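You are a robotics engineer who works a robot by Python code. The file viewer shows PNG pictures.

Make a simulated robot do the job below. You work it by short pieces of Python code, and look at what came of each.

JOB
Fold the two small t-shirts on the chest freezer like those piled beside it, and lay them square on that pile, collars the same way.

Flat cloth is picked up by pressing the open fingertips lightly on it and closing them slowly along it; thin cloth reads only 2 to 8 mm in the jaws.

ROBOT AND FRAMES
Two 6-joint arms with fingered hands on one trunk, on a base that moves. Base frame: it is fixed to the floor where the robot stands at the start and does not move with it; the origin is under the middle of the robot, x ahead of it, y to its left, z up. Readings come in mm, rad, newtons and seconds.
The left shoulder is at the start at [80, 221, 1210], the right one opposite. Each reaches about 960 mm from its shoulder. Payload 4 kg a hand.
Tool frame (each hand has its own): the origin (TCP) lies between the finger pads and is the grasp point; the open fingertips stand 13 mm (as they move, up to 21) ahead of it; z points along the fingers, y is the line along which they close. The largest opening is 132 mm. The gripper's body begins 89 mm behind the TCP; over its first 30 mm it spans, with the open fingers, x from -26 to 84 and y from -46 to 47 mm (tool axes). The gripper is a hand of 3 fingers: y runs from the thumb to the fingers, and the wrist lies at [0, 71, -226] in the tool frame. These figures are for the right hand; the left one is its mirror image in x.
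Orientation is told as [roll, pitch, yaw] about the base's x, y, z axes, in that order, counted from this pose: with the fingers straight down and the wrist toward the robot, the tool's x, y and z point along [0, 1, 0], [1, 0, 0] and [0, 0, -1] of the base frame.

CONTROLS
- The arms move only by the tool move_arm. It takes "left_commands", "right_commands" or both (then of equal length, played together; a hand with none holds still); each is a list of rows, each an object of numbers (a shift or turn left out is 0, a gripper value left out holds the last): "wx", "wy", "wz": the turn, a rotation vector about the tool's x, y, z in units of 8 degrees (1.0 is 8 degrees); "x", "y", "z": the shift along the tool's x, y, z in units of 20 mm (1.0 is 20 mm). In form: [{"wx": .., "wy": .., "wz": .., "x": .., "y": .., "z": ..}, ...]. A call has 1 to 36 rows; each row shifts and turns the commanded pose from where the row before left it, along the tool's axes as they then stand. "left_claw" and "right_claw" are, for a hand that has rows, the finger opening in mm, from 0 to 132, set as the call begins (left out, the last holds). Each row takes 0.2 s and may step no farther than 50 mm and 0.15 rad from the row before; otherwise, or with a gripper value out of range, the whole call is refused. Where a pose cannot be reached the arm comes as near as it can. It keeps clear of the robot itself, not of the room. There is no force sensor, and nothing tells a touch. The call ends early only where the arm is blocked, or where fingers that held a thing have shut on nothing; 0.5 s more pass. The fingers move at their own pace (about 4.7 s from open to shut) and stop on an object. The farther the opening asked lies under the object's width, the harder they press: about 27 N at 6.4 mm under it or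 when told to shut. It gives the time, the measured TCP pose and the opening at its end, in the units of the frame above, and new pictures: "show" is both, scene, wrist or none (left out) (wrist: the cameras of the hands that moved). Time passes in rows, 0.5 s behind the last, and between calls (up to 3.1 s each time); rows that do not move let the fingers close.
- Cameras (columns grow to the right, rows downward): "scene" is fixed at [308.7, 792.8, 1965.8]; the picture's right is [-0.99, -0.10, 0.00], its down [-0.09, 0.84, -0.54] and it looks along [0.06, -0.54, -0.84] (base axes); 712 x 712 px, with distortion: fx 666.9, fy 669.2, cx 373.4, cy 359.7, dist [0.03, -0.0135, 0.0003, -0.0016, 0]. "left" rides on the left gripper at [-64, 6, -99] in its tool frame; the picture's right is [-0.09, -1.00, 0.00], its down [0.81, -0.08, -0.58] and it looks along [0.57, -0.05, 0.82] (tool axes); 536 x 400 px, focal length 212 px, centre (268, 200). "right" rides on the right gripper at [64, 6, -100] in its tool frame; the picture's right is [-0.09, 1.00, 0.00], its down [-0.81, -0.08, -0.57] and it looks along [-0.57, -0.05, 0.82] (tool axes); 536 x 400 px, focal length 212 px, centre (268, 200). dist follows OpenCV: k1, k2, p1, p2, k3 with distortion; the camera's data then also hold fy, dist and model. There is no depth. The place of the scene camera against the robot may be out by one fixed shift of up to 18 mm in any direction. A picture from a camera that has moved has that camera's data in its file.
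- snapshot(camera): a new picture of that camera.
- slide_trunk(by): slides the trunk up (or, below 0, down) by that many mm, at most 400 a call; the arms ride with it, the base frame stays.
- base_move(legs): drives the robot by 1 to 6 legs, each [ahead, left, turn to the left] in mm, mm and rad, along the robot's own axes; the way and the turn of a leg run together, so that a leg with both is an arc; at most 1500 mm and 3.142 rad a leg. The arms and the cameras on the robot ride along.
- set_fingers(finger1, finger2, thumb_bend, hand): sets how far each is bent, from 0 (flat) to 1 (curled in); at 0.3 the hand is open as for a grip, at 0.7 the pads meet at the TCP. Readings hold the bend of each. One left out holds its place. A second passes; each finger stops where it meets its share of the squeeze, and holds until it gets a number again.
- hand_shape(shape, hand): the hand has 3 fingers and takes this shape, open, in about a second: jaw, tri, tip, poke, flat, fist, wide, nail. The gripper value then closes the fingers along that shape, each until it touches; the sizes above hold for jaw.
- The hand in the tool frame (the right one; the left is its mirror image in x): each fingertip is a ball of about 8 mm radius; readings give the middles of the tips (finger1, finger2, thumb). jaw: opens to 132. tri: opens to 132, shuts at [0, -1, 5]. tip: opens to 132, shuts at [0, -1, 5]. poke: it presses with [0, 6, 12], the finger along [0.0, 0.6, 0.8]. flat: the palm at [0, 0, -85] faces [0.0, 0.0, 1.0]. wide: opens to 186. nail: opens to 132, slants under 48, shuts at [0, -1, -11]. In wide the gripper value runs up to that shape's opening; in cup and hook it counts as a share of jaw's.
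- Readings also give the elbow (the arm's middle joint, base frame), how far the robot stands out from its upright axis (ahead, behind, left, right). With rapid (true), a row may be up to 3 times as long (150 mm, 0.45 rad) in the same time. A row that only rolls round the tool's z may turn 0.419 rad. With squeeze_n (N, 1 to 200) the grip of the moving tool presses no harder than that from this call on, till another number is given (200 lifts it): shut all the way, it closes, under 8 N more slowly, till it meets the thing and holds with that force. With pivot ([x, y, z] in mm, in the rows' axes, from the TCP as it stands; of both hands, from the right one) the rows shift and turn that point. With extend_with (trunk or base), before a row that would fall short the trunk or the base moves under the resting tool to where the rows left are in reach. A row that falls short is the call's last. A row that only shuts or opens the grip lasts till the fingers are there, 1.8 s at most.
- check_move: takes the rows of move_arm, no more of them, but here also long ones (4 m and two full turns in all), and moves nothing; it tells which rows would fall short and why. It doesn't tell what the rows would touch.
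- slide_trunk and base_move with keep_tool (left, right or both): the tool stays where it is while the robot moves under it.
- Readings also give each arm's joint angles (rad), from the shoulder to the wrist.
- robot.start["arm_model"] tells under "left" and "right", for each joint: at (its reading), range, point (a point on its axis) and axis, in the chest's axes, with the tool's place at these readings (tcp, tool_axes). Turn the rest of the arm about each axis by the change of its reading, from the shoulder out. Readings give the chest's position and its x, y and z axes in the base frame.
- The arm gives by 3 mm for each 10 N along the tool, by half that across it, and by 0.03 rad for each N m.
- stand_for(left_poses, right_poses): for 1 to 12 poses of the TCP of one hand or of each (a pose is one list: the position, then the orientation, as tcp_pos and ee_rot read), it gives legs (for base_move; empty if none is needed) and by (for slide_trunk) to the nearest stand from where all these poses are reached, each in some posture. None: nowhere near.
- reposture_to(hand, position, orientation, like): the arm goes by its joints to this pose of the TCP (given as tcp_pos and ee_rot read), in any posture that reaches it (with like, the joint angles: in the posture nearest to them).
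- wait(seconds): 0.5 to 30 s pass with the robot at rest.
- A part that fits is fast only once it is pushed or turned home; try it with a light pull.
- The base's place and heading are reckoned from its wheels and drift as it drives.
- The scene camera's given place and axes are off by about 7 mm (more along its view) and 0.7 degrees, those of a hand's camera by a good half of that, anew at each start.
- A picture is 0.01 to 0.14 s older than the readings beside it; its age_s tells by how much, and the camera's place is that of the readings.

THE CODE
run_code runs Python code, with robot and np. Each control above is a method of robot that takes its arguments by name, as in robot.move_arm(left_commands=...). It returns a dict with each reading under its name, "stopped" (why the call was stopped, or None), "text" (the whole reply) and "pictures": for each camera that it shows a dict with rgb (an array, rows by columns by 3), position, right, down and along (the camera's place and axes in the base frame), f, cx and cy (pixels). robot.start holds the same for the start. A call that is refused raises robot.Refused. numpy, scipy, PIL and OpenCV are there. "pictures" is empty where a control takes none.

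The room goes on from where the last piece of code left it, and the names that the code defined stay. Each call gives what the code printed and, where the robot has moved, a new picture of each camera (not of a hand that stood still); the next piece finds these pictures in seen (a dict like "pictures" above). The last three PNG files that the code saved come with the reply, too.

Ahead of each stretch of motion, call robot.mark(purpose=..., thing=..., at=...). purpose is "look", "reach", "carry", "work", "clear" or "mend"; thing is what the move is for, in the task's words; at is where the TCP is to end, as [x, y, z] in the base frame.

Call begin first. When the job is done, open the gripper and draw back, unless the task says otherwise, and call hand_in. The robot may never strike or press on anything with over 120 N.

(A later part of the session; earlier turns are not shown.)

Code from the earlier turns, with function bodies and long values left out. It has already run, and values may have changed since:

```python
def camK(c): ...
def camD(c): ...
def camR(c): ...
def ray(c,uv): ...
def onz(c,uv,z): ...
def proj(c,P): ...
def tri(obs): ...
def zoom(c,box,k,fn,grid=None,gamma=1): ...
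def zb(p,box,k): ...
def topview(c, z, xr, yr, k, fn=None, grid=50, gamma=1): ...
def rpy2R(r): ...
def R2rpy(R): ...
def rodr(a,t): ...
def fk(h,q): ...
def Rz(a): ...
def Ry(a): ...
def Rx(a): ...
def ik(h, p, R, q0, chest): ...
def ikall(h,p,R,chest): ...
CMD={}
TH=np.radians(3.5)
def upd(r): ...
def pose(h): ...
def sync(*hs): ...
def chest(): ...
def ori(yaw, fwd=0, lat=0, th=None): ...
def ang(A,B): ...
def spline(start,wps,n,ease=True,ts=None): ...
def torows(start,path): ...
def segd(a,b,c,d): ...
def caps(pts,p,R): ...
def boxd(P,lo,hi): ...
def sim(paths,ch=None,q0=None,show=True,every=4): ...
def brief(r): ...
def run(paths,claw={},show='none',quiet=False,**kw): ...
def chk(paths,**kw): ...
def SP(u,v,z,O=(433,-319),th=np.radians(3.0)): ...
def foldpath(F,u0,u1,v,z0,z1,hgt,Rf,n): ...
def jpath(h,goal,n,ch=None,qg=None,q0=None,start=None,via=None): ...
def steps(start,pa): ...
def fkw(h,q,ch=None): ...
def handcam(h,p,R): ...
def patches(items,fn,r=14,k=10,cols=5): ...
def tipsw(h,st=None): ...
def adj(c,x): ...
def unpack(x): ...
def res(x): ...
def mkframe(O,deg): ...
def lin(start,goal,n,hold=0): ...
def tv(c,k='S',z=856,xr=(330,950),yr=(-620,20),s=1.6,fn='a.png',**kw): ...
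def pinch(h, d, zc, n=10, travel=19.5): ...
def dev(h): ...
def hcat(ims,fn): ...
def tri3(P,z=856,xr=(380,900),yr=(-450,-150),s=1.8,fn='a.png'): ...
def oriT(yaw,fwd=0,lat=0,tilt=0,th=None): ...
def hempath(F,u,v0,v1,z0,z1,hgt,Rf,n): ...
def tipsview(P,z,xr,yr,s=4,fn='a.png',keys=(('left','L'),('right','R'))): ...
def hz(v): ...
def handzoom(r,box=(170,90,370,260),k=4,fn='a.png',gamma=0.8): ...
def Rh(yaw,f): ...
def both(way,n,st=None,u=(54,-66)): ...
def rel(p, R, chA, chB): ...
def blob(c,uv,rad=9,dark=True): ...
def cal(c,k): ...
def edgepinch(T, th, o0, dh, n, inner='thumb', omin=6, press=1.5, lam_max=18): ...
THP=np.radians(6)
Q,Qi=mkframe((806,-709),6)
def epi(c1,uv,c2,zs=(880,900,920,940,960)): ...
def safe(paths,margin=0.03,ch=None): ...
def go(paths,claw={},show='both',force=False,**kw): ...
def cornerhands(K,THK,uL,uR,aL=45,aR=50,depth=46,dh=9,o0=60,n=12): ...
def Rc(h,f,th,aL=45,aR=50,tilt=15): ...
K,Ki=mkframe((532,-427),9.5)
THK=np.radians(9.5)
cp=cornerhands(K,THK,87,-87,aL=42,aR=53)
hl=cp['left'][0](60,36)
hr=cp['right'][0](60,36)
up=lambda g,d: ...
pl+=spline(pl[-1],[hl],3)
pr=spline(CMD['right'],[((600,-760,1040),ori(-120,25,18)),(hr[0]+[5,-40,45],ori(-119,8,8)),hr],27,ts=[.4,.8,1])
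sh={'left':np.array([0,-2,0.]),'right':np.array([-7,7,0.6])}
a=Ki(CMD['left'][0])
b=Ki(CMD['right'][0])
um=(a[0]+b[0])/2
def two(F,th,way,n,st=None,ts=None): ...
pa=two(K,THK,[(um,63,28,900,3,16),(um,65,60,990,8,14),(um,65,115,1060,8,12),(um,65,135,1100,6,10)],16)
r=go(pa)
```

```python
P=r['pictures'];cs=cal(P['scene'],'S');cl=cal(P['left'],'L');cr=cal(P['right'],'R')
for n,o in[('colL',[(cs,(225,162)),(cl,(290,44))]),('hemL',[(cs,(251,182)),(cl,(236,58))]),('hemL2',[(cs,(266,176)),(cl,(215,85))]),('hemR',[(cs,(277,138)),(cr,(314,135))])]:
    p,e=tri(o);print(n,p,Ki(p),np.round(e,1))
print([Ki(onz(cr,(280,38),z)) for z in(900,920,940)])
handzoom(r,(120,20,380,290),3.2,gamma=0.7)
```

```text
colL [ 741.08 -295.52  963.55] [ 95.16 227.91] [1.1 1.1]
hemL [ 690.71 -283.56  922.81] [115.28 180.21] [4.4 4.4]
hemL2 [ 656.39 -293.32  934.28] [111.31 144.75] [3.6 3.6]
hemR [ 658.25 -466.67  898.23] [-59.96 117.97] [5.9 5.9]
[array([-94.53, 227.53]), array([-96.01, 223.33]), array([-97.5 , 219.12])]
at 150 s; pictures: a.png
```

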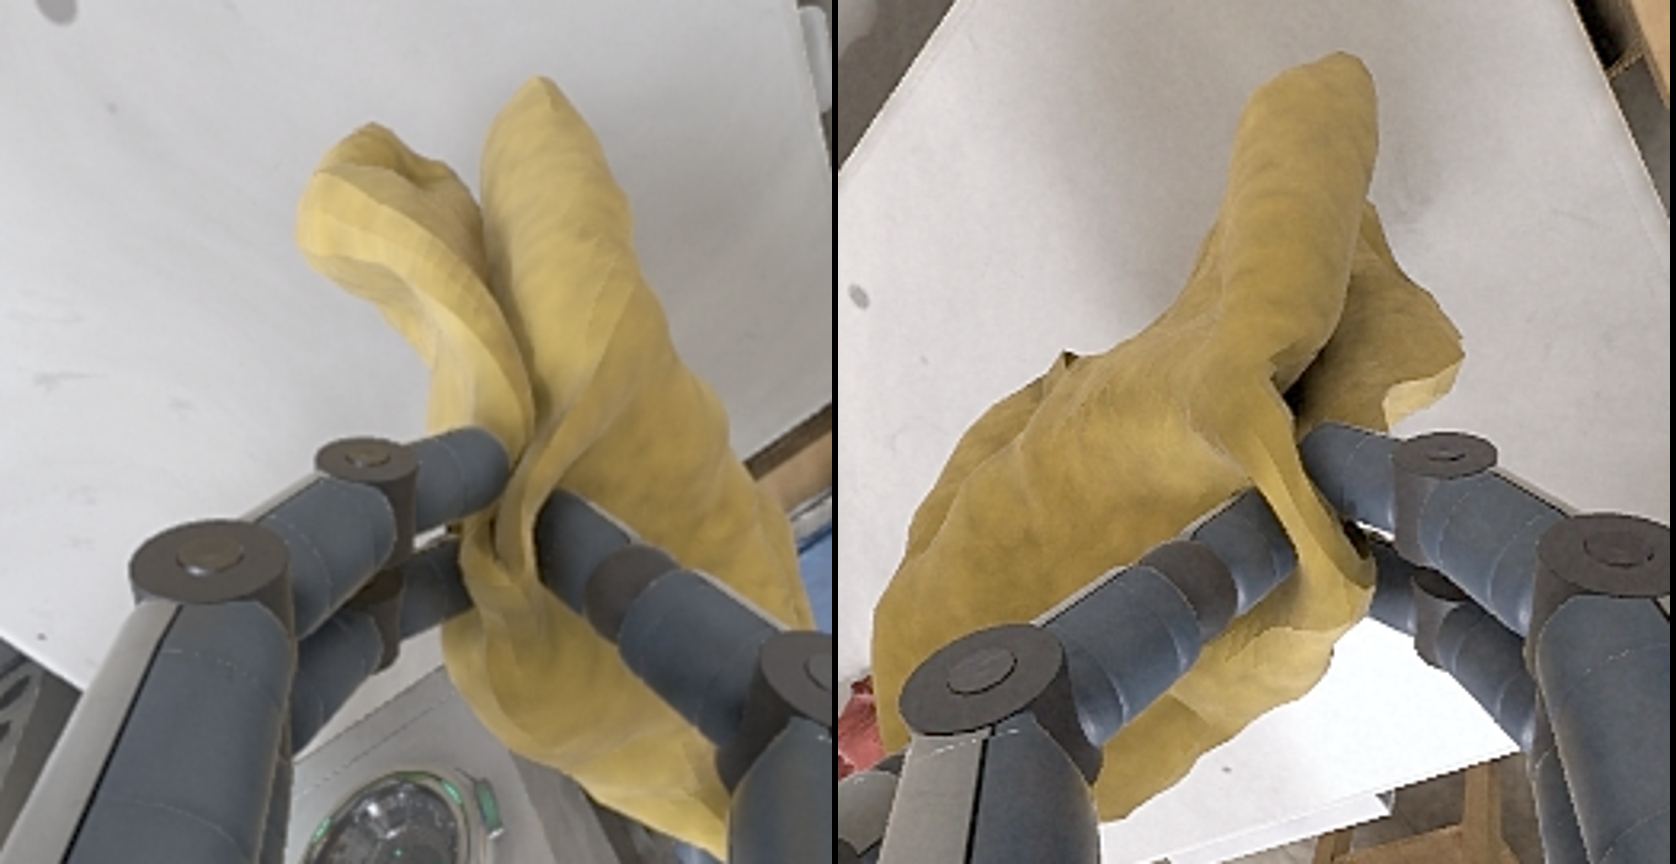

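```python
st={h:CMD[h] for h in CMD}
mid=mkframe((700,-560),7.5)[0]
pa={h:spline(CMD[h],[(mid(s_*65,120,1105),Rc(h,15,np.radians(7.5),42,53,8)),(Q(s_*65,172,1098),Rc(h,26,THP,42,53,6))],20) for h,s_ in(('left',1),('right',-1))}
pb=two(Q,THP,[(0,65,140,1060,24,6),(0,65,95,1030,20,6),(0,65,58,992,16,6),(0,65,34,950,12,6),(0,64,24,915,10,6)],18,st={h:pa[h][-1] for h in pa})
sim({h:pa[h]+pb[h] for h in pa},every=5)
r=go(pa);zoom(r['pictures']['scene'],(90,0,290,140),7,'b.png',20)
```

```text
0 | l [ 663 -346 1101] q[ 0.5   0.51  1.98  0.82 -1.79  2.47] e0 dq0.03 freezer136 | r [ 684 -475 1101] q[-0.7   0.77  1.47  0.22 -1.33  2.82] e0 dq0.02 freezer260  self62 
 5 | l [ 734 -411 1104] q[ 0.31  0.55  1.89  0.7  -1.63  2.48] e0 dq0.04 freezer143 | r [ 754 -540 1104] q[-0.55  0.78  1.46  0.3  -1.3   2.68] e0 dq0.04 basket253  self59 
10 | l [ 833 -500 1105] q[ 0.09  0.65  1.66  0.55 -1.38  2.47] e0 dq0.06 freezer167 | r [ 850 -630 1105] q[-0.36  0.82  1.34  0.42 -1.22  2.46] e0 dq0.05 basket219  self56 
15 | l [ 924 -584 1101] q[-0.07  0.79  1.33  0.46 -1.08  2.43] e0 dq0.07 wall176 | r [ 938 -713 1101] q[-0.21  0.91  1.11  0.57 -1.08  2.21] e0 dq0.05 wall167  self53 
20 | l [ 966 -627 1091] q[-0.13  0.88  1.11  0.44 -0.9   2.39] e0 dq0.02 wall141 | r [ 980 -756 1091] q[-0.13  0.98  0.94  0.66 -1.    2.05] e0 dq0.02 wall133  self51 
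25 | l [ 922 -631 1048] q[-0.15  0.74  1.27  0.41 -0.96  2.44] e0 dq0.04 wall180 | r [ 935 -761 1048] q[-0.14  0.82  1.13  0.63 -1.07  2.12] e0 dq0.05 basket137  self51 
30 | l [ 858 -638  994] q[-0.16  0.58  1.43  0.38 -1.06  2.52] e0 dq0.03 freezer151 | r [ 872 -767  994] q[-0.14  0.66  1.32  0.59 -1.17  2.21] e0 dq0.03 basket92  self51 
35 | l [ 827 -642  932] q[-0.17  0.51  1.41  0.39 -1.04  2.53] e0 dq0.01 table110 | r [ 841 -770  932] q[-0.15  0.58  1.29  0.6  -1.16  2.21] e0 dq0.01 basket49  self50 
37 | l [ 823 -643  915] q[-0.17  0.5   1.38  0.4  -1.02  2.52] e0 dq0.01 table93 | r [ 837 -770  915] q[-0.15  0.57  1.26  0.61 -1.14  2.2 ] e0 dq0.01 basket40  self49 
t 156.4 stopped None
left [ 970.2 -624.1 1100. ] dev [-0.06  2.28  2.  ] rot0.008 open 0.0 q [-0.13  0.89  1.13  0.44 -0.92  2.4 ] tips [[-13.0, 5.0, 5.7], [11.6, 5.1, 5.2], [0.1, -15.4, 4.8]]
right [ 984.9 -755.2 1097. ] dev [ 1.05  0.47 -1.  ] rot0.002 open 0.0 q [-0.14  0.99  0.95  0.65 -1.    2.06] tips [[11.4, 1.7, 6.5], [-12.3, 5.4, 6.4], [-0.2, -11.7, 3.4]]
at 156 s; pictures: scene, right, left, b.png
```

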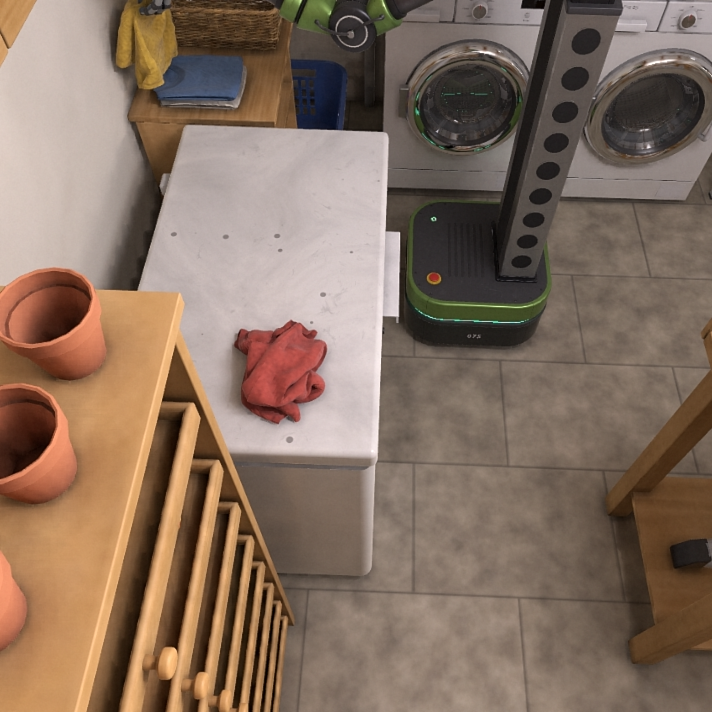

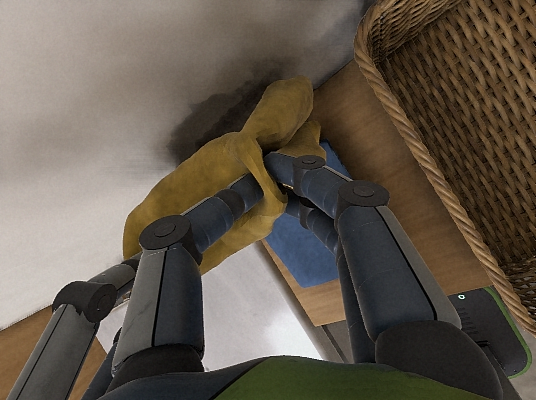

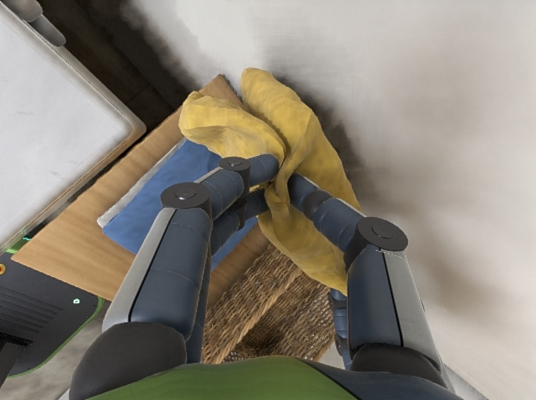

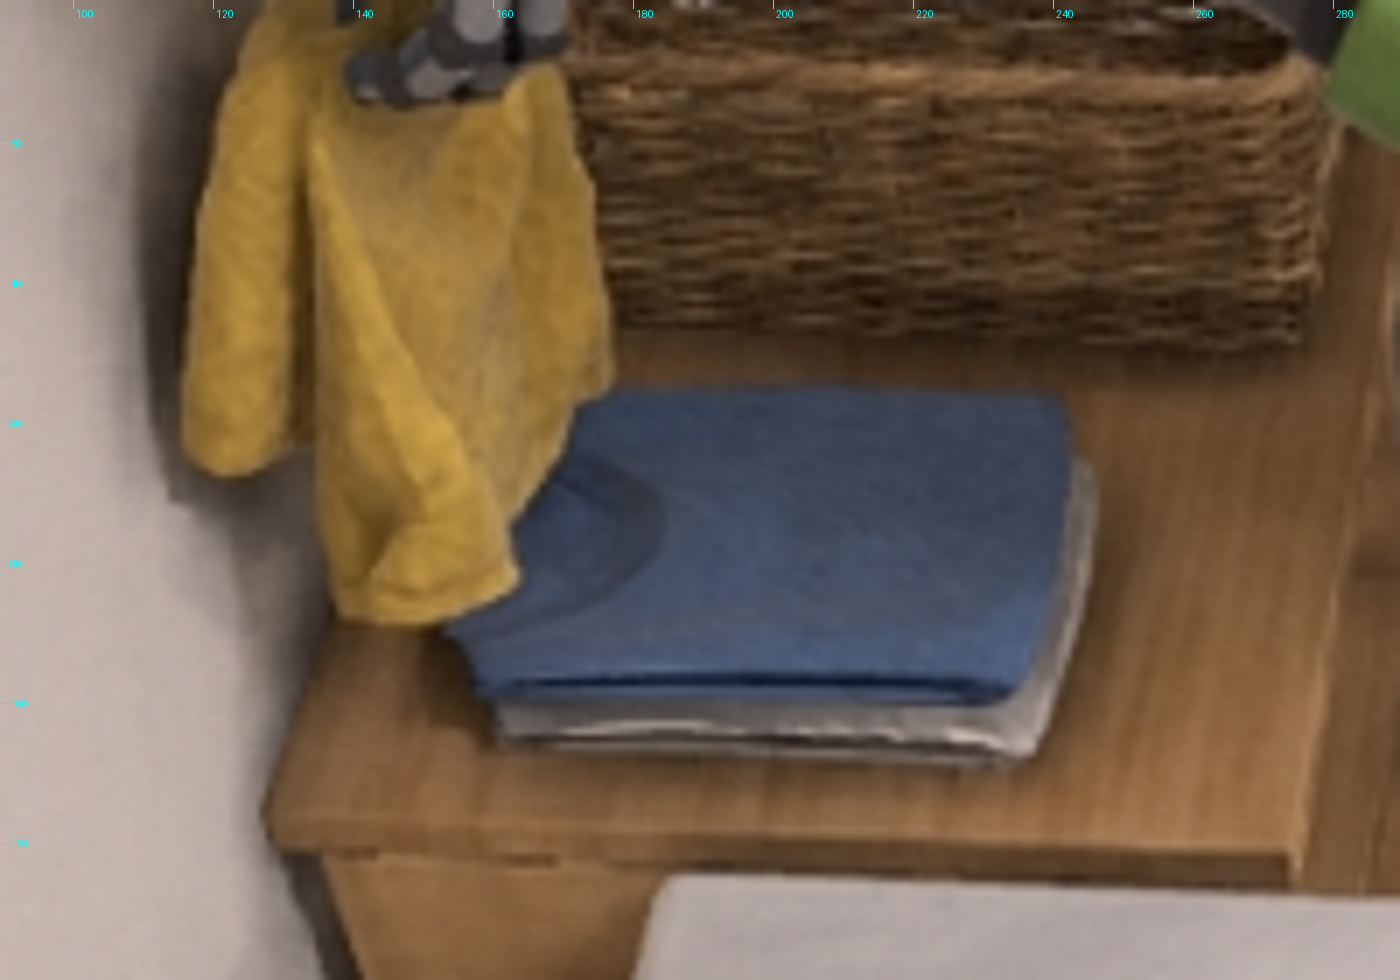

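```python
pa=two(Q,THP,[(0,65,192,1088,46,6)],6)
pb=two(Q,THP,[(0,65,172,1066,46,6),(0,65,125,1040,46,6)],7,st={h:pa[h][-1] for h in pa})
pa={h:pa[h]+pb[h] for h in pa}
sim(pa,every=3)
r=go(pa);zoom(r['pictures']['scene'],(100,0,300,140),7,'b.png',20)
```

```text
0 | l [ 973 -626 1097] q[-0.13  0.87  1.13  0.45 -0.87  2.36] e0 dq0.05 wall138 | r [ 986 -755 1097] q[-0.14  0.96  0.96  0.67 -0.96  2.02] e0 dq0.04 wall131  self51 
 3 | l [ 984 -625 1091] q[-0.14  0.78  1.17  0.55 -0.65  2.17] e0 dq0.08 wall144 | r [ 998 -754 1091] q[-0.14  0.86  1.04  0.78 -0.79  1.82] e0 dq0.08 wall137  self51 
 6 | l [ 985 -625 1081] q[-0.14  0.72  1.19  0.65 -0.54  2.03] e0 dq0.02 wall151 | r [ 999 -754 1081] q[-0.14  0.8   1.07  0.88 -0.7   1.68] e0 dq0.02 basket143  self51 
 9 | l [ 955 -628 1055] q[-0.15  0.61  1.3   0.63 -0.54  2.05] e0 dq0.05 freezer157 | r [ 968 -757 1055] q[-0.15  0.68  1.2   0.86 -0.71  1.7 ] e0 dq0.05 basket118  self51 
12 | l [ 924 -631 1040] q[-0.16  0.51  1.42  0.59 -0.55  2.09] e0 dq0.03 freezer135 | r [ 937 -761 1040] q[-0.15  0.58  1.34  0.82 -0.73  1.75] e0 dq0.03 basket105  self51 
t 159.6 stopped None
left [ 924.  -629.3 1042.4] dev [0.48 1.99 2.4 ] rot0.009 open 0.0 q [-0.16  0.52  1.43  0.59 -0.55  2.09] tips [[-11.9, 3.4, 6.5], [12.6, 3.7, 4.8], [0.1, -15.4, 4.8]]
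right [ 937.2 -759.8 1038.9] dev [ 0.09  0.78 -1.1 ] rot0.005 open 0.0 q [-0.15  0.58  1.35  0.81 -0.73  1.76] tips [[12.4, 2.4, 4.5], [-12.7, 4.9, 5.7], [-0.2, -11.7, 3.4]]
at 160 s; pictures: scene, right, left, b.png
```

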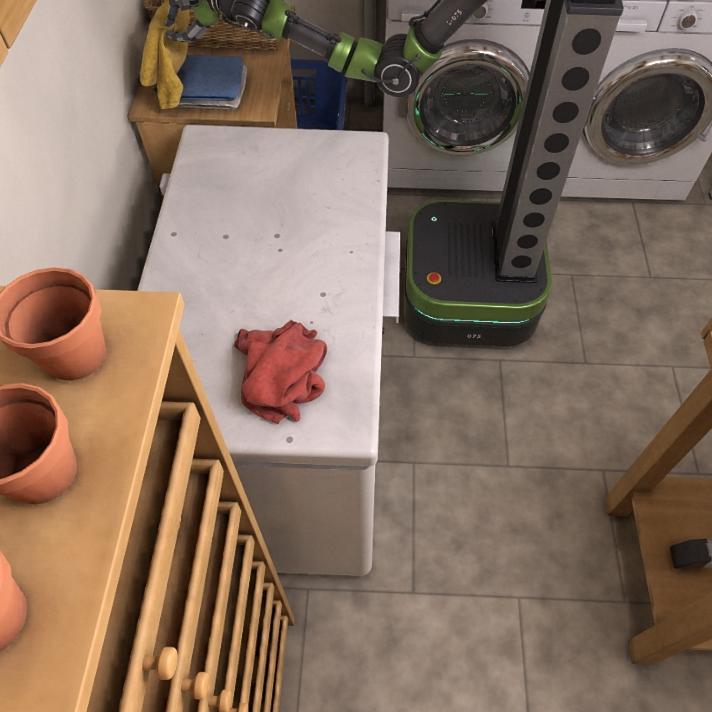

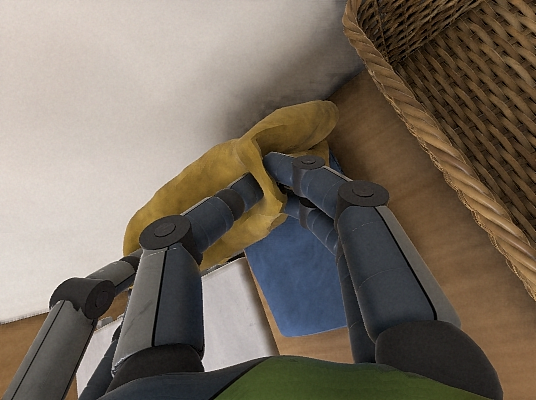

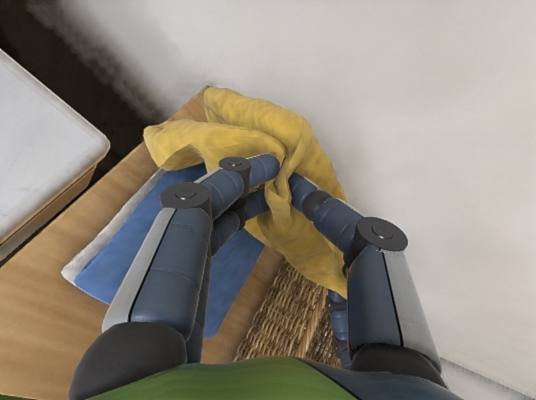

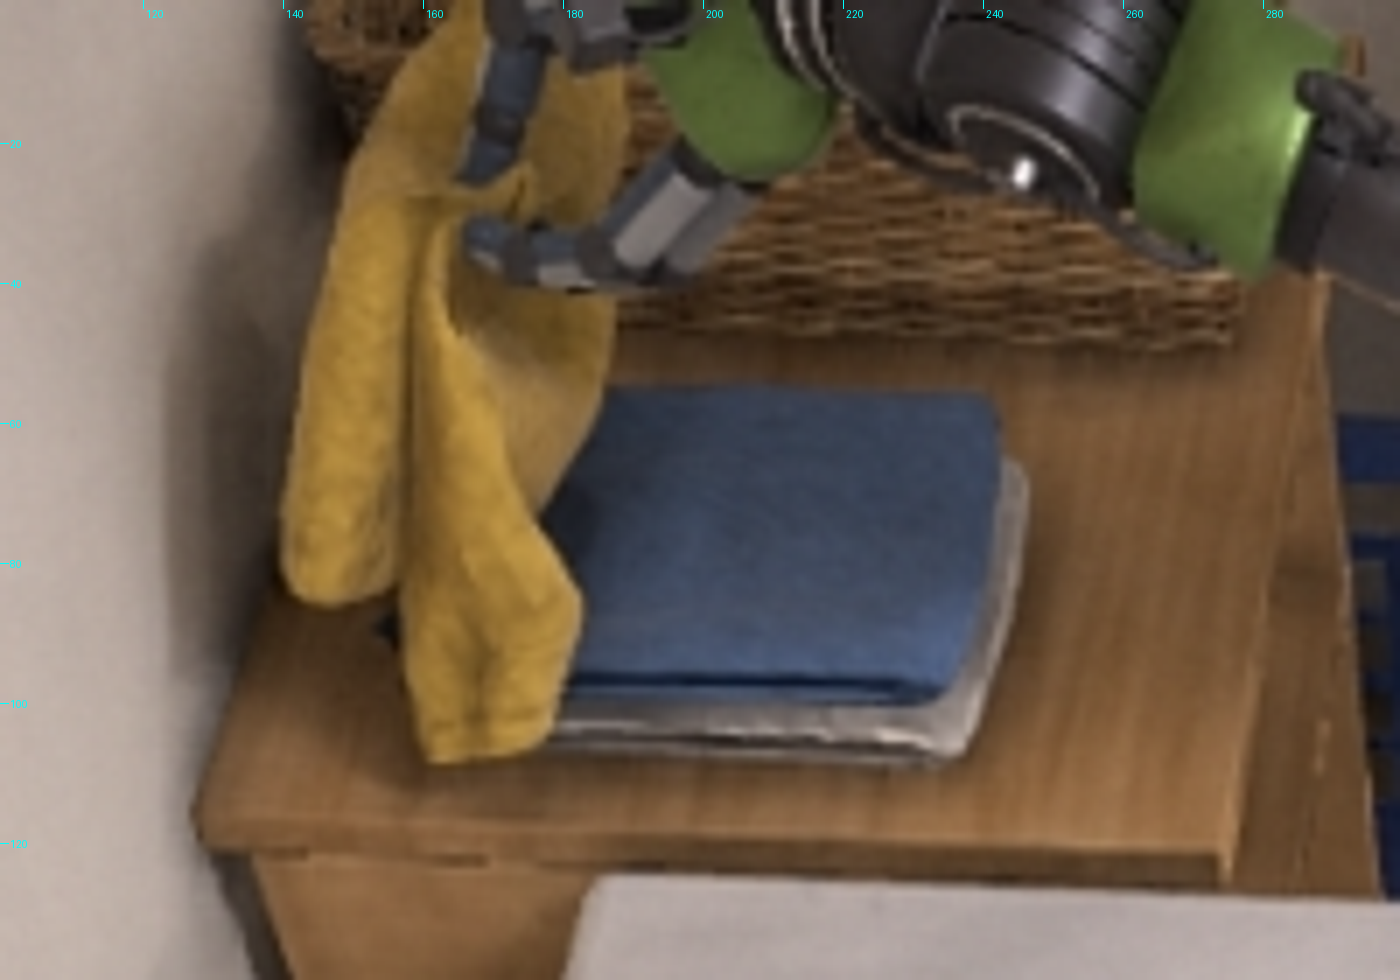

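```python
pa=two(Q,THP,[(0,65,78,1005,44,6),(0,65,42,960,42,6),(0,65,22,910,38,6)],13)
sim(pa,every=6)
r=go(pa);zoom(r['pictures']['scene'],(110,10,310,140),7,'b.png',20);tri3(r['pictures'],z=895,xr=(760,1080),yr=(-850,-550),s=1.8)
```

```text
0 | l [ 917 -632 1036] q[-0.16  0.5   1.44  0.58 -0.55  2.1 ] e0 dq0.02 freezer132 | r [ 930 -761 1036] q[-0.15  0.57  1.36  0.82 -0.74  1.75] e0 dq0.02 basket102  self51 
 6 | l [ 853 -639  979] q[-0.19  0.32  1.58  0.54 -0.55  2.15] e0 dq0.03 freezer114 | r [ 867 -768  979] q[-0.16  0.38  1.52  0.79 -0.74  1.79] e0 dq0.03 basket56  self51 
11 | l [ 823 -642  918] q[-0.2   0.24  1.55  0.56 -0.51  2.14] e0 dq0.01 table70 | r [ 837 -771  918] q[-0.17  0.3   1.49  0.81 -0.72  1.77] e0 dq0.01 basket12  self51 !!
12 | l [ 821 -642  910] q[-0.2   0.23  1.54  0.57 -0.5   2.14] e0 dq0.01 table63 | r [ 835 -771  910] q[-0.17  0.3   1.48  0.82 -0.71  1.76] e0 dq0.01 basket7  self51 !!
t 163.4 stopped None
left [ 821.4 -641.2  911.6] dev [0.31 0.86 1.6 ] rot0.007 open 0.0 q [-0.2   0.23  1.55  0.57 -0.5   2.14] tips [[-11.9, 3.4, 6.5], [12.6, 3.7, 4.8], [0.1, -15.4, 4.8]]
right [ 835.  -771.1  909.7] dev [ 0.33  0.24 -0.3 ] rot0.006 open 0.0 q [-0.17  0.29  1.49  0.82 -0.72  1.76] tips [[12.4, 2.4, 4.5], [-12.7, 4.9, 5.7], [-0.2, -11.7, 3.4]]
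at 163 s; pictures: scene, right, left, b.png, a.png
```

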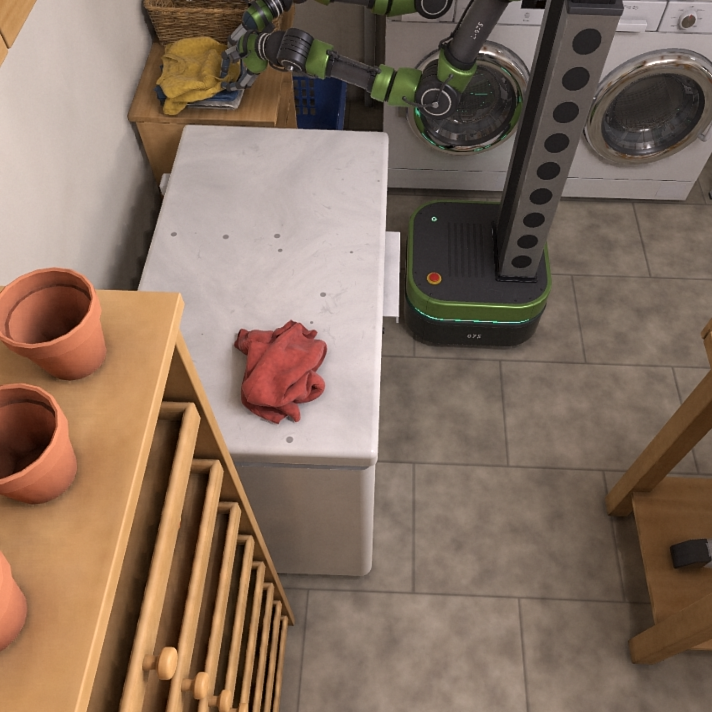

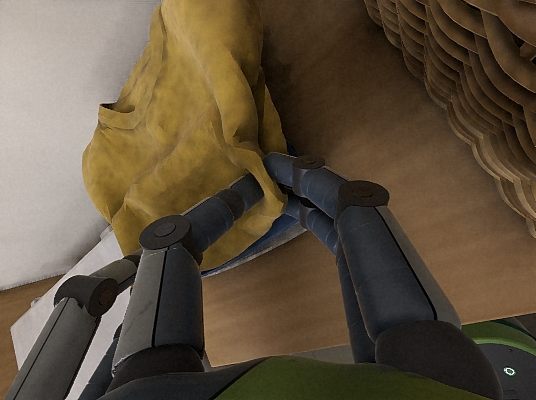

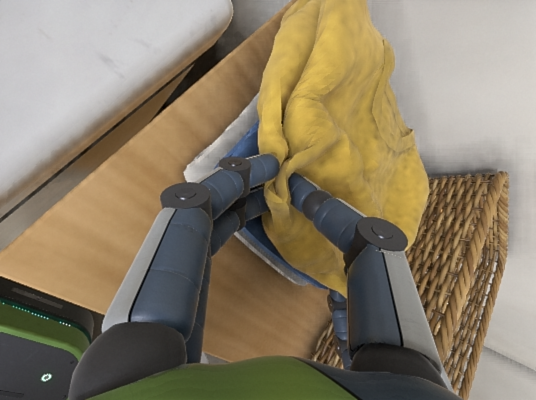

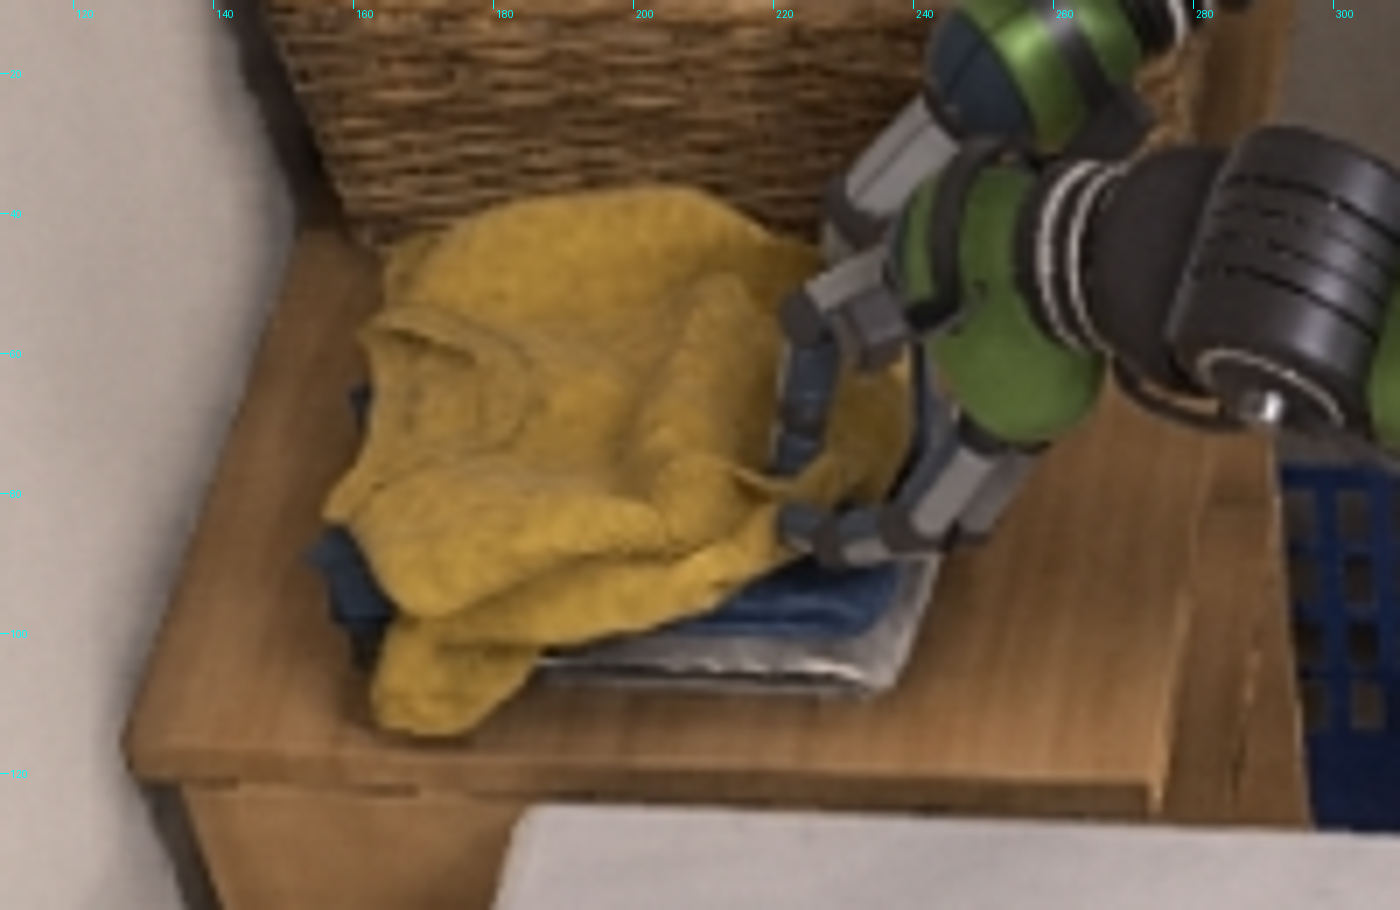

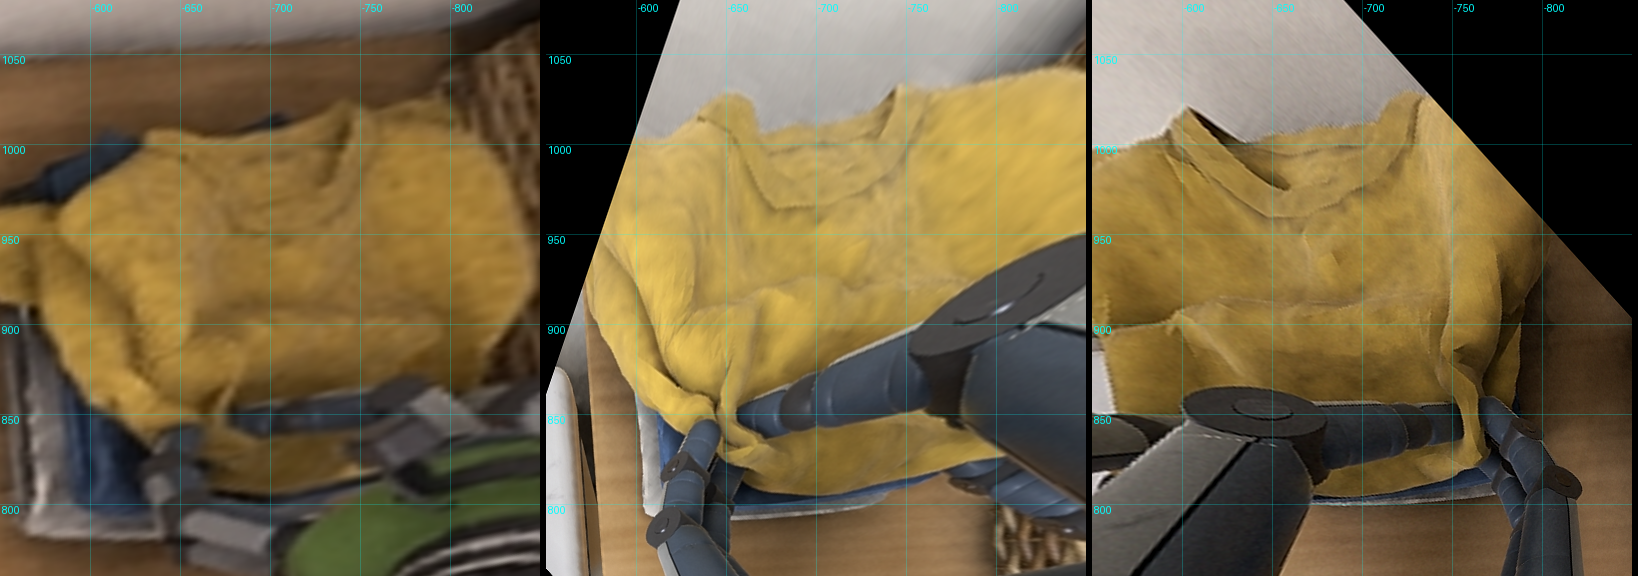

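```python
chF=(42,-345,1360,0.057)
N,Ni=mkframe((0,-360),3.5)
pa=two(Q,THP,[(0,65,32,955,32,6),(0,65,62,1015,26,6),(0,65,100,1070,18,6),(0,65,70,1110,10,6)],15)
gF={h:(N(s_*65,465,1095),Rc(h,-14,TH,45,48,4)) for h,s_ in(('left',1),('right',-1))}
g={h:rel(*gF[h],chF,chest()) for h in gF}
pb={h:spline(pa[h][-1],[g[h]],18) for h in g}
pa={h:pa[h]+pb[h] for h in pa}
sim(pa,every=4);print(safe(pa));chk(pa)
```

```text
0 | l [ 822 -642  919] q[-0.2   0.25  1.56  0.53 -0.55  2.19] e0 dq0.05 table73 | r [ 836 -771  919] q[-0.17  0.31  1.49  0.78 -0.75  1.82] e0 dq0.06 basket17  self51 
 4 | l [ 839 -640  974] q[-0.18  0.38  1.6   0.41 -0.8   2.38] e0 dq0.06 freezer117 | r [ 852 -770  974] q[-0.16  0.45  1.51  0.64 -0.96  2.05] e0 dq0.05 basket66  self51 
 8 | l [ 882 -636 1041] q[-0.15  0.63  1.45  0.38 -1.03  2.49] e0 dq0.08 freezer162 | r [ 896 -765 1041] q[-0.15  0.7   1.34  0.59 -1.13  2.19] e0 dq0.08 basket130  self51 
12 | l [ 887 -635 1094] q[-0.14  0.81  1.35  0.37 -1.25  2.59] e0 dq0.06 wall198 | r [ 901 -764 1094] q[-0.14  0.88  1.21  0.56 -1.31  2.31] e0 dq0.06 basket185  self51 
16 | l [ 844 -640 1109] q[-0.15  0.78  1.49  0.36 -1.43  2.67] e0 dq0.05 freezer204 | r [ 857 -769 1109] q[-0.15  0.84  1.37  0.54 -1.48  2.44] e0 dq0.06 basket201  self50 
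20 | l [ 766 -649 1106] q[-0.17  0.68  1.73  0.37 -1.64  2.76] e0 dq0.06 freezer174 | r [ 778 -779 1106] q[-0.16  0.72  1.65  0.52 -1.67  2.59] e0 dq0.07 basket198  self49 
24 | l [ 668 -661 1101] q[-0.21  0.56  1.99  0.4  -1.87  2.88] e0 dq0.06 freezer144 | r [ 678 -791 1101] q[-0.19  0.58  1.94  0.52 -1.9   2.78] e0 dq0.07 basket195  self47 
27 | l [ 597 -670 1098] q[-0.24  0.47  2.15  0.43 -2.01  2.98] e2 dq0.05 freezer128 | r [ 607 -799 1098] q[-0.2   0.47  2.14  0.54 -2.01  2.9 ] e7 dq0.07 basket205  self46 !!
28 | l [ 577 -672 1097] q[-0.25  0.43  2.21  0.45 -2.01  3.  ] e11 dq0.06 freezer122 | r [ 586 -802 1097] q[-0.2   0.42  2.2   0.55 -2.01  2.94] e15 dq0.06 basket210  self46 !!
29 | l [ 558 -674 1097] q[-0.26  0.38  2.26  0.45 -2.01  3.  ] e18 dq0.05 freezer118 | r [ 567 -804 1097] q[-0.2   0.38  2.26  0.56 -2.01  2.97] e21 dq0.06 basket216  self46 !!
30 | l [ 542 -676 1096] q[-0.27  0.35  2.31  0.46 -2.01  3.  ] e25 dq0.04 freezer116 | r [ 550 -806 1096] q[-0.2   0.34  2.31  0.58 -2.01  2.99] e27 dq0.05 basket222  self45 !!
31 | l [ 528 -678 1095] q[-0.28  0.31  2.34  0.47 -2.01  3.  ] e31 dq0.04 freezer116 | r [ 536 -808 1095] q[-0.2   0.3   2.35  0.58 -2.01  3.  ] e31 dq0.04 basket227  self45 !!
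32 | l [ 517 -679 1095] q[-0.28  0.29  2.37  0.47 -2.01  3.  ] e35 dq0.03 freezer117 | r [ 525 -809 1095] q[-0.2   0.27  2.38  0.58 -2.01  3.  ] e35 dq0.03 basket232  self45 !!
left row 27 e2.4 [-0.24  0.47  2.15  0.43 -2.01  2.98]
right row 26 e0.0 [-0.2   0.51  2.07  0.53 -1.99  2.86]
False
left hand would fall short: row 29, 30, 31, 32, 33 (row 29: joint 5, 6 at its end (1 is at the shoulder); short by 22.0 mm and 0.035 rad; the last pose is in reach with the trunk moved by 100.0 mm; with extend_with the robot looks for a place from which the rows are in reach)
right hand would fall short: row 28, 29, 30, 31, 32, 33 (row 28: joint 5 at its end (1 is at the shoulder); short by 12.0 mm and 0.017 rad; the last pose is in reach with the trunk moved by 100.0 mm; with extend_with the robot looks for a place from which the rows are in reach)
left fingertips at the last pose, as now bent (base frame): [[522.0, -668.0, 1088.0], [506.0, -685.0, 1093.0], [528.0, -688.0, 1089.0]]
right fingertips at the last pose, as now bent (base frame): [[533.0, -817.0, 1086.0], [512.0, -805.0, 1091.0], [532.0, -799.0, 1089.0]]
at 163 s; pictures: scene
```

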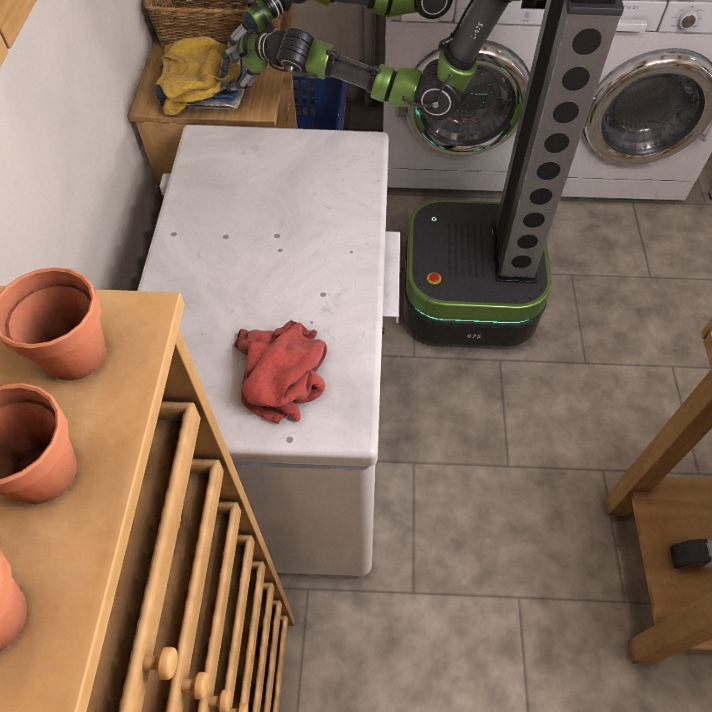

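```python
pa=two(Q,THP,[(0,65,32,955,32,6),(0,65,62,1015,26,6),(0,65,95,1070,18,6),(0,65,50,1105,10,6),(0,65,-170,1075,0,5)],28)
robot.mark(purpose='mend',thing='yellow t-shirt, back to the freezer to refold',at=N(65,690,890).tolist())
r=go(pa,show='scene');Sx=r['pictures']['scene']
r=upd(robot.slide_trunk(by=70));sync()
r=upd(robot.base_move(legs=[[-32,425,0]]));sync();print(r['text'])
zoom(r['pictures']['scene'],(110,10,310,140),6,'b.png',20)
```

```text
t 169.7 stopped None
left [ 630.4 -660.6 1076.6] dev [0.26 1.53 1.6 ] rot0.006 open 0.0 q [-0.24  0.4   2.17  0.32 -1.81  2.9 ] tips [[-12.2, 4.6, 5.5], [12.2, 5.5, 5.1], [-0.3, -13.7, 4.4]]
right [ 643.8 -790.8 1074.2] dev [ 0.07  0.61 -0.8 ] rot0.004 open 0.0 q [-0.2   0.43  2.1   0.55 -1.86  2.71] tips [[12.4, 2.4, 4.5], [-11.9, 5.0, 6.2], [-0.2, -11.7, 3.4]]
time: 173.9
left_tcp_pos: [577.2, -258.0, 1146.6]
left_ee_rot: [0.002, 0.091, 2.501]
left_opening: 0.0
left_shape: jaw
left_bend: [0.71, 0.71, 0.67]
left_fingertips: [[-12.2, 4.6, 5.5], [12.2, 5.5, 5.1], [-0.3, -13.7, 4.4]]
left_joint angles: [-0.243, 0.398, 0.0, 2.171, 0.321, -1.815, 2.901]
left_elbow: [288.0, -159.0, 1099.0]
right_tcp_pos: [589.4, -388.2, 1143.8]
right_ee_rot: [-0.002, 0.089, -2.119]
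right_opening: 0.0
right_shape: jaw
right_bend: [0.72, 0.71, 0.67]
right_fingertips: [[12.4, 2.4, 4.5], [-11.9, 5.0, 6.2], [-0.2, -11.7, 3.4]]
right_joint angles: [-0.197, 0.435, 0.0, 2.094, 0.546, -1.862, 2.705]
right_elbow: [318.0, -518.0, 1106.0]
trunk travel left (down, up): [-683.0, 157.0]
robot x, y, heading: [40.7, -348.5, 0.05]
stands out: [620.0, 290.0, 300.0, 310.0]
chest position: [45.1, -349.9, 1429.9]
chest axes: [[0.9989, 0.0466, -0.0028], [-0.0466, 0.9989, 0.0018], [0.0029, -0.0017, 1.0]]
at 174 s; pictures: scene, right, left, b.png
```

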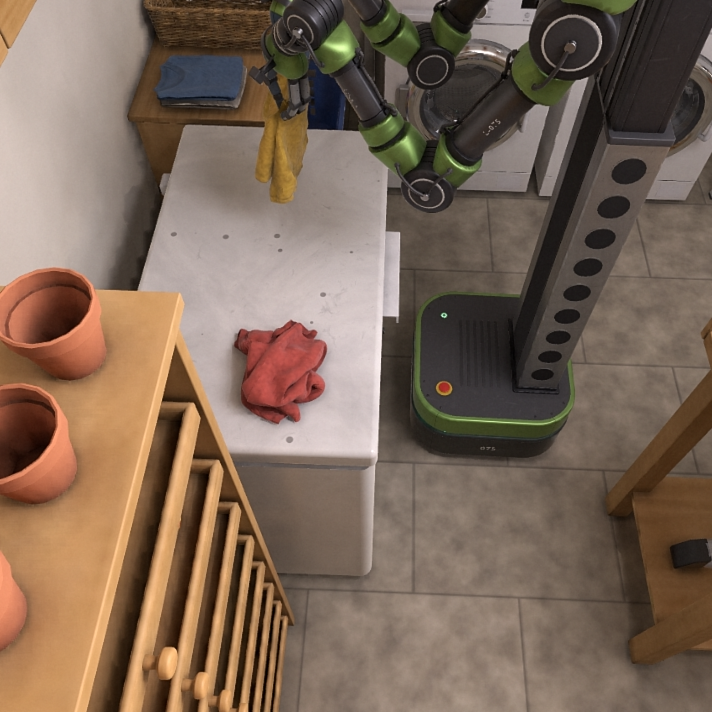

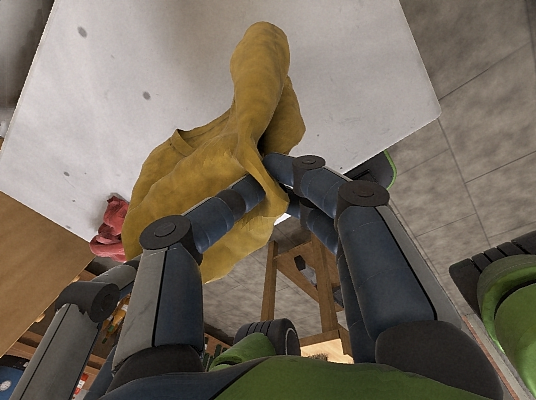

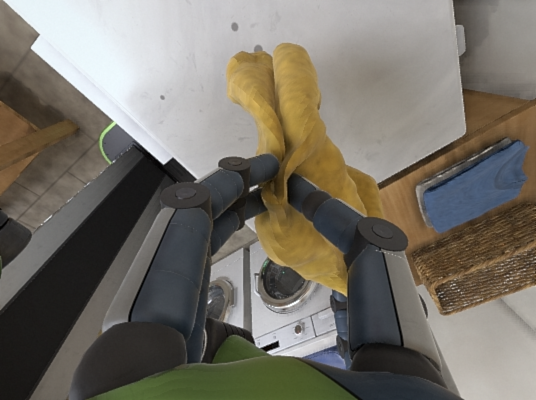

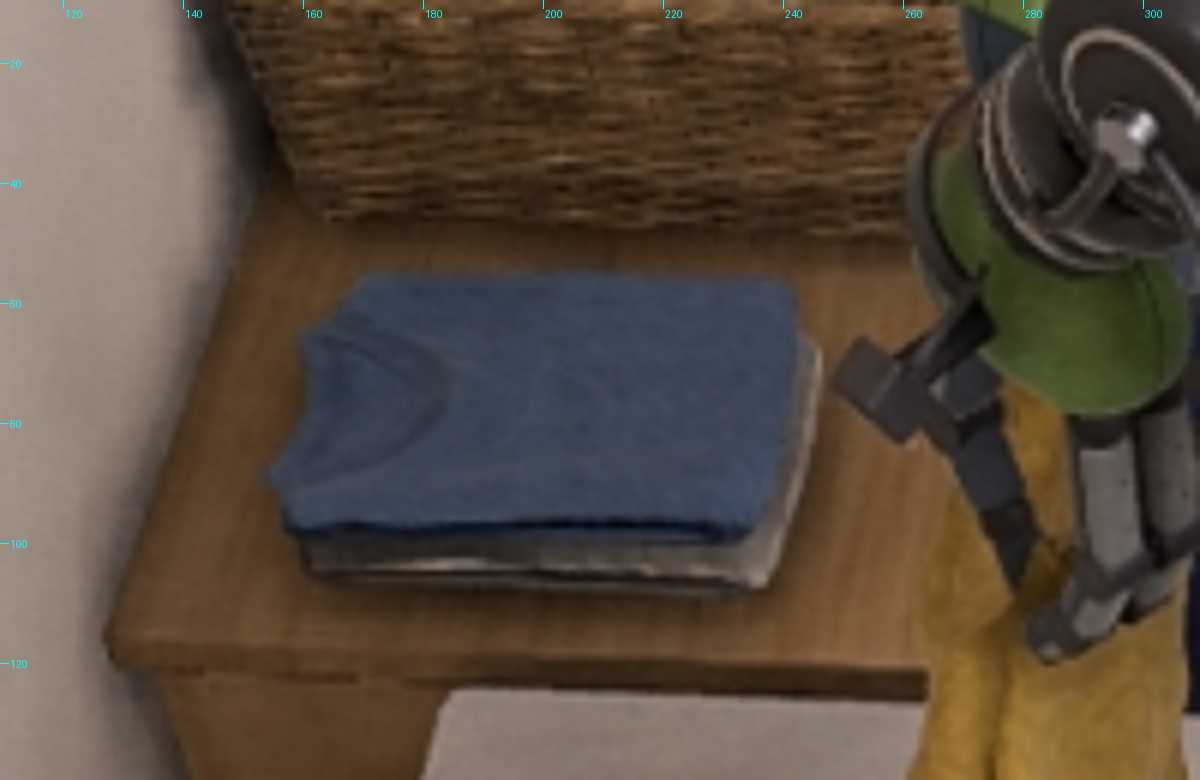

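```python
N,Ni=mkframe((0,-355),3.5)
def two2(F,th,way,n,st=None,ts=None,aL=45,aR=50):
    return {h:spline((st or CMD)[h],[(F(u0+s_*w,v,z),Rc(h,f,th,aL,aR,tl)) for u0,w,v,z,f,tl in way],n,ts=ts) for h,s_ in(('left',1),('right',-1))}
pa=two2(N,TH,[(0,65,490,1095,-6,5),(0,65,440,1052,-10,5)],12,aL=48,aR=48)
pb=two2(N,TH,[(0,65,470,1030,-12,5),(0,65,545,1012,-16,5),(0,65,610,975,-20,5),(0,65,660,920,-22,5),(0,65,680,885,-22,5)],22,st={h:pa[h][-1] for h in pa},aL=46,aR=48)
pa={h:pa[h]+pb[h] for h in pa}
sim(pa,every=4);print(safe(pa));chk(pa)
```

```text
0 | l [ 569 -258 1143] q[-0.24  0.38  2.18  0.33 -1.82  2.9 ] e0 dq0.02 freezer193 | r [ 581 -388 1141] q[-0.2   0.41  2.11  0.54 -1.86  2.72] e0 dq0.02 freezer196  self50 
 4 | l [ 517 -259 1116] q[-0.25  0.26  2.27  0.4  -1.86  2.88] e0 dq0.04 freezer192 | r [ 526 -389 1115] q[-0.24  0.28  2.24  0.48 -1.88  2.81] e0 dq0.04 freezer193  self49 
 8 | l [ 460 -261 1075] q[-0.27  0.1   2.35  0.43 -1.84  2.88] e0 dq0.04 freezer210 | r [ 468 -391 1076] q[-0.28  0.11  2.33  0.44 -1.84  2.87] e0 dq0.04 freezer211  self48 
12 | l [ 441 -263 1047] q[-0.28  0.02  2.34  0.43 -1.79  2.87] e0 dq0.03 freezer226 | r [ 449 -393 1047] q[-0.29  0.03  2.33  0.44 -1.8   2.86] e0 dq0.03 freezer227  self48 
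16 | l [ 480 -261 1025] q[-0.25  0.09  2.18  0.43 -1.75  2.85] e0 dq0.05 freezer211 | r [ 488 -390 1025] q[-0.25  0.11  2.16  0.46 -1.76  2.82] e0 dq0.05 freezer212  self48 
20 | l [ 542 -257 1011] q[-0.2   0.25  1.92  0.46 -1.72  2.81] e0 dq0.07 freezer192 | r [ 550 -386 1011] q[-0.21  0.26  1.9   0.49 -1.73  2.78] e0 dq0.07 freezer193  self48 
24 | l [ 603 -253  976] q[-0.17  0.39  1.59  0.48 -1.63  2.74] e0 dq0.09 freezer184 | r [ 611 -383  976] q[-0.18  0.41  1.57  0.5  -1.63  2.7 ] e0 dq0.09 freezer183  self48 
28 | l [ 647 -250  930] q[-0.15  0.51  1.28  0.49 -1.48  2.64] e0 dq0.08 freezer137 | r [ 655 -380  930] q[-0.17  0.52  1.24  0.52 -1.48  2.6 ] e0 dq0.08 freezer136  self48 
32 | l [ 671 -249  892] q[-0.15  0.59  1.03  0.51 -1.34  2.56] e0 dq0.05 freezer98 | r [ 679 -379  892] q[-0.16  0.61  0.99  0.53 -1.34  2.51] e0 dq0.05 freezer98  self48 
33 | l [ 675 -249  885] q[-0.15  0.6   0.99  0.51 -1.32  2.54] e0 dq0.04 freezer91 | r [ 683 -378  885] q[-0.16  0.62  0.94  0.54 -1.32  2.5 ] e0 dq0.05 freezer91  self48 
True
every row is in reach
left fingertips at the last pose, as now bent (base frame): [[677.0, -237.0, 877.0], [662.0, -254.0, 883.0], [683.0, -257.0, 879.0]]
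right fingertips at the last pose, as now bent (base frame): [[689.0, -386.0, 877.0], [669.0, -373.0, 883.0], [689.0, -368.0, 880.0]]
at 175 s; pictures: scene
```

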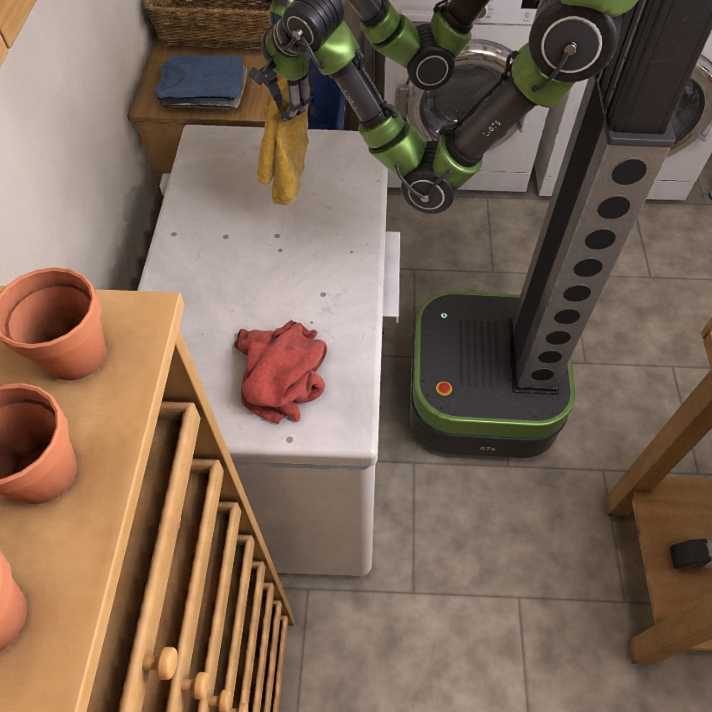

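```python
pa=two2(N,TH,[(0,65,490,1100,-8,5),(0,65,435,1062,-16,5)],12,aL=48,aR=48)
r=go(pa);zoom(r['pictures']['scene'],(270,90,430,260),6,'b.png',20)
```

```text
t 178.3 stopped None
left [ 430.2 -262.6 1061.8] dev [-0.02  0.97 -0.2 ] rot0.006 open 0.0 q [-0.27  0.08  2.33  0.48 -1.91  2.95] tips [[-12.2, 4.6, 5.5], [12.2, 5.5, 5.1], [-0.3, -13.7, 4.4]]
right [ 438.3 -391.1 1061.9] dev [ 0.14  2.22 -0.1 ] rot0.006 open 0.0 q [-0.29  0.09  2.32  0.48 -1.92  2.94] tips [[12.4, 2.4, 4.5], [-11.7, 6.2, 5.8], [0.2, -11.1, 3.3]]
at 178 s; pictures: scene, right, left, b.png
```

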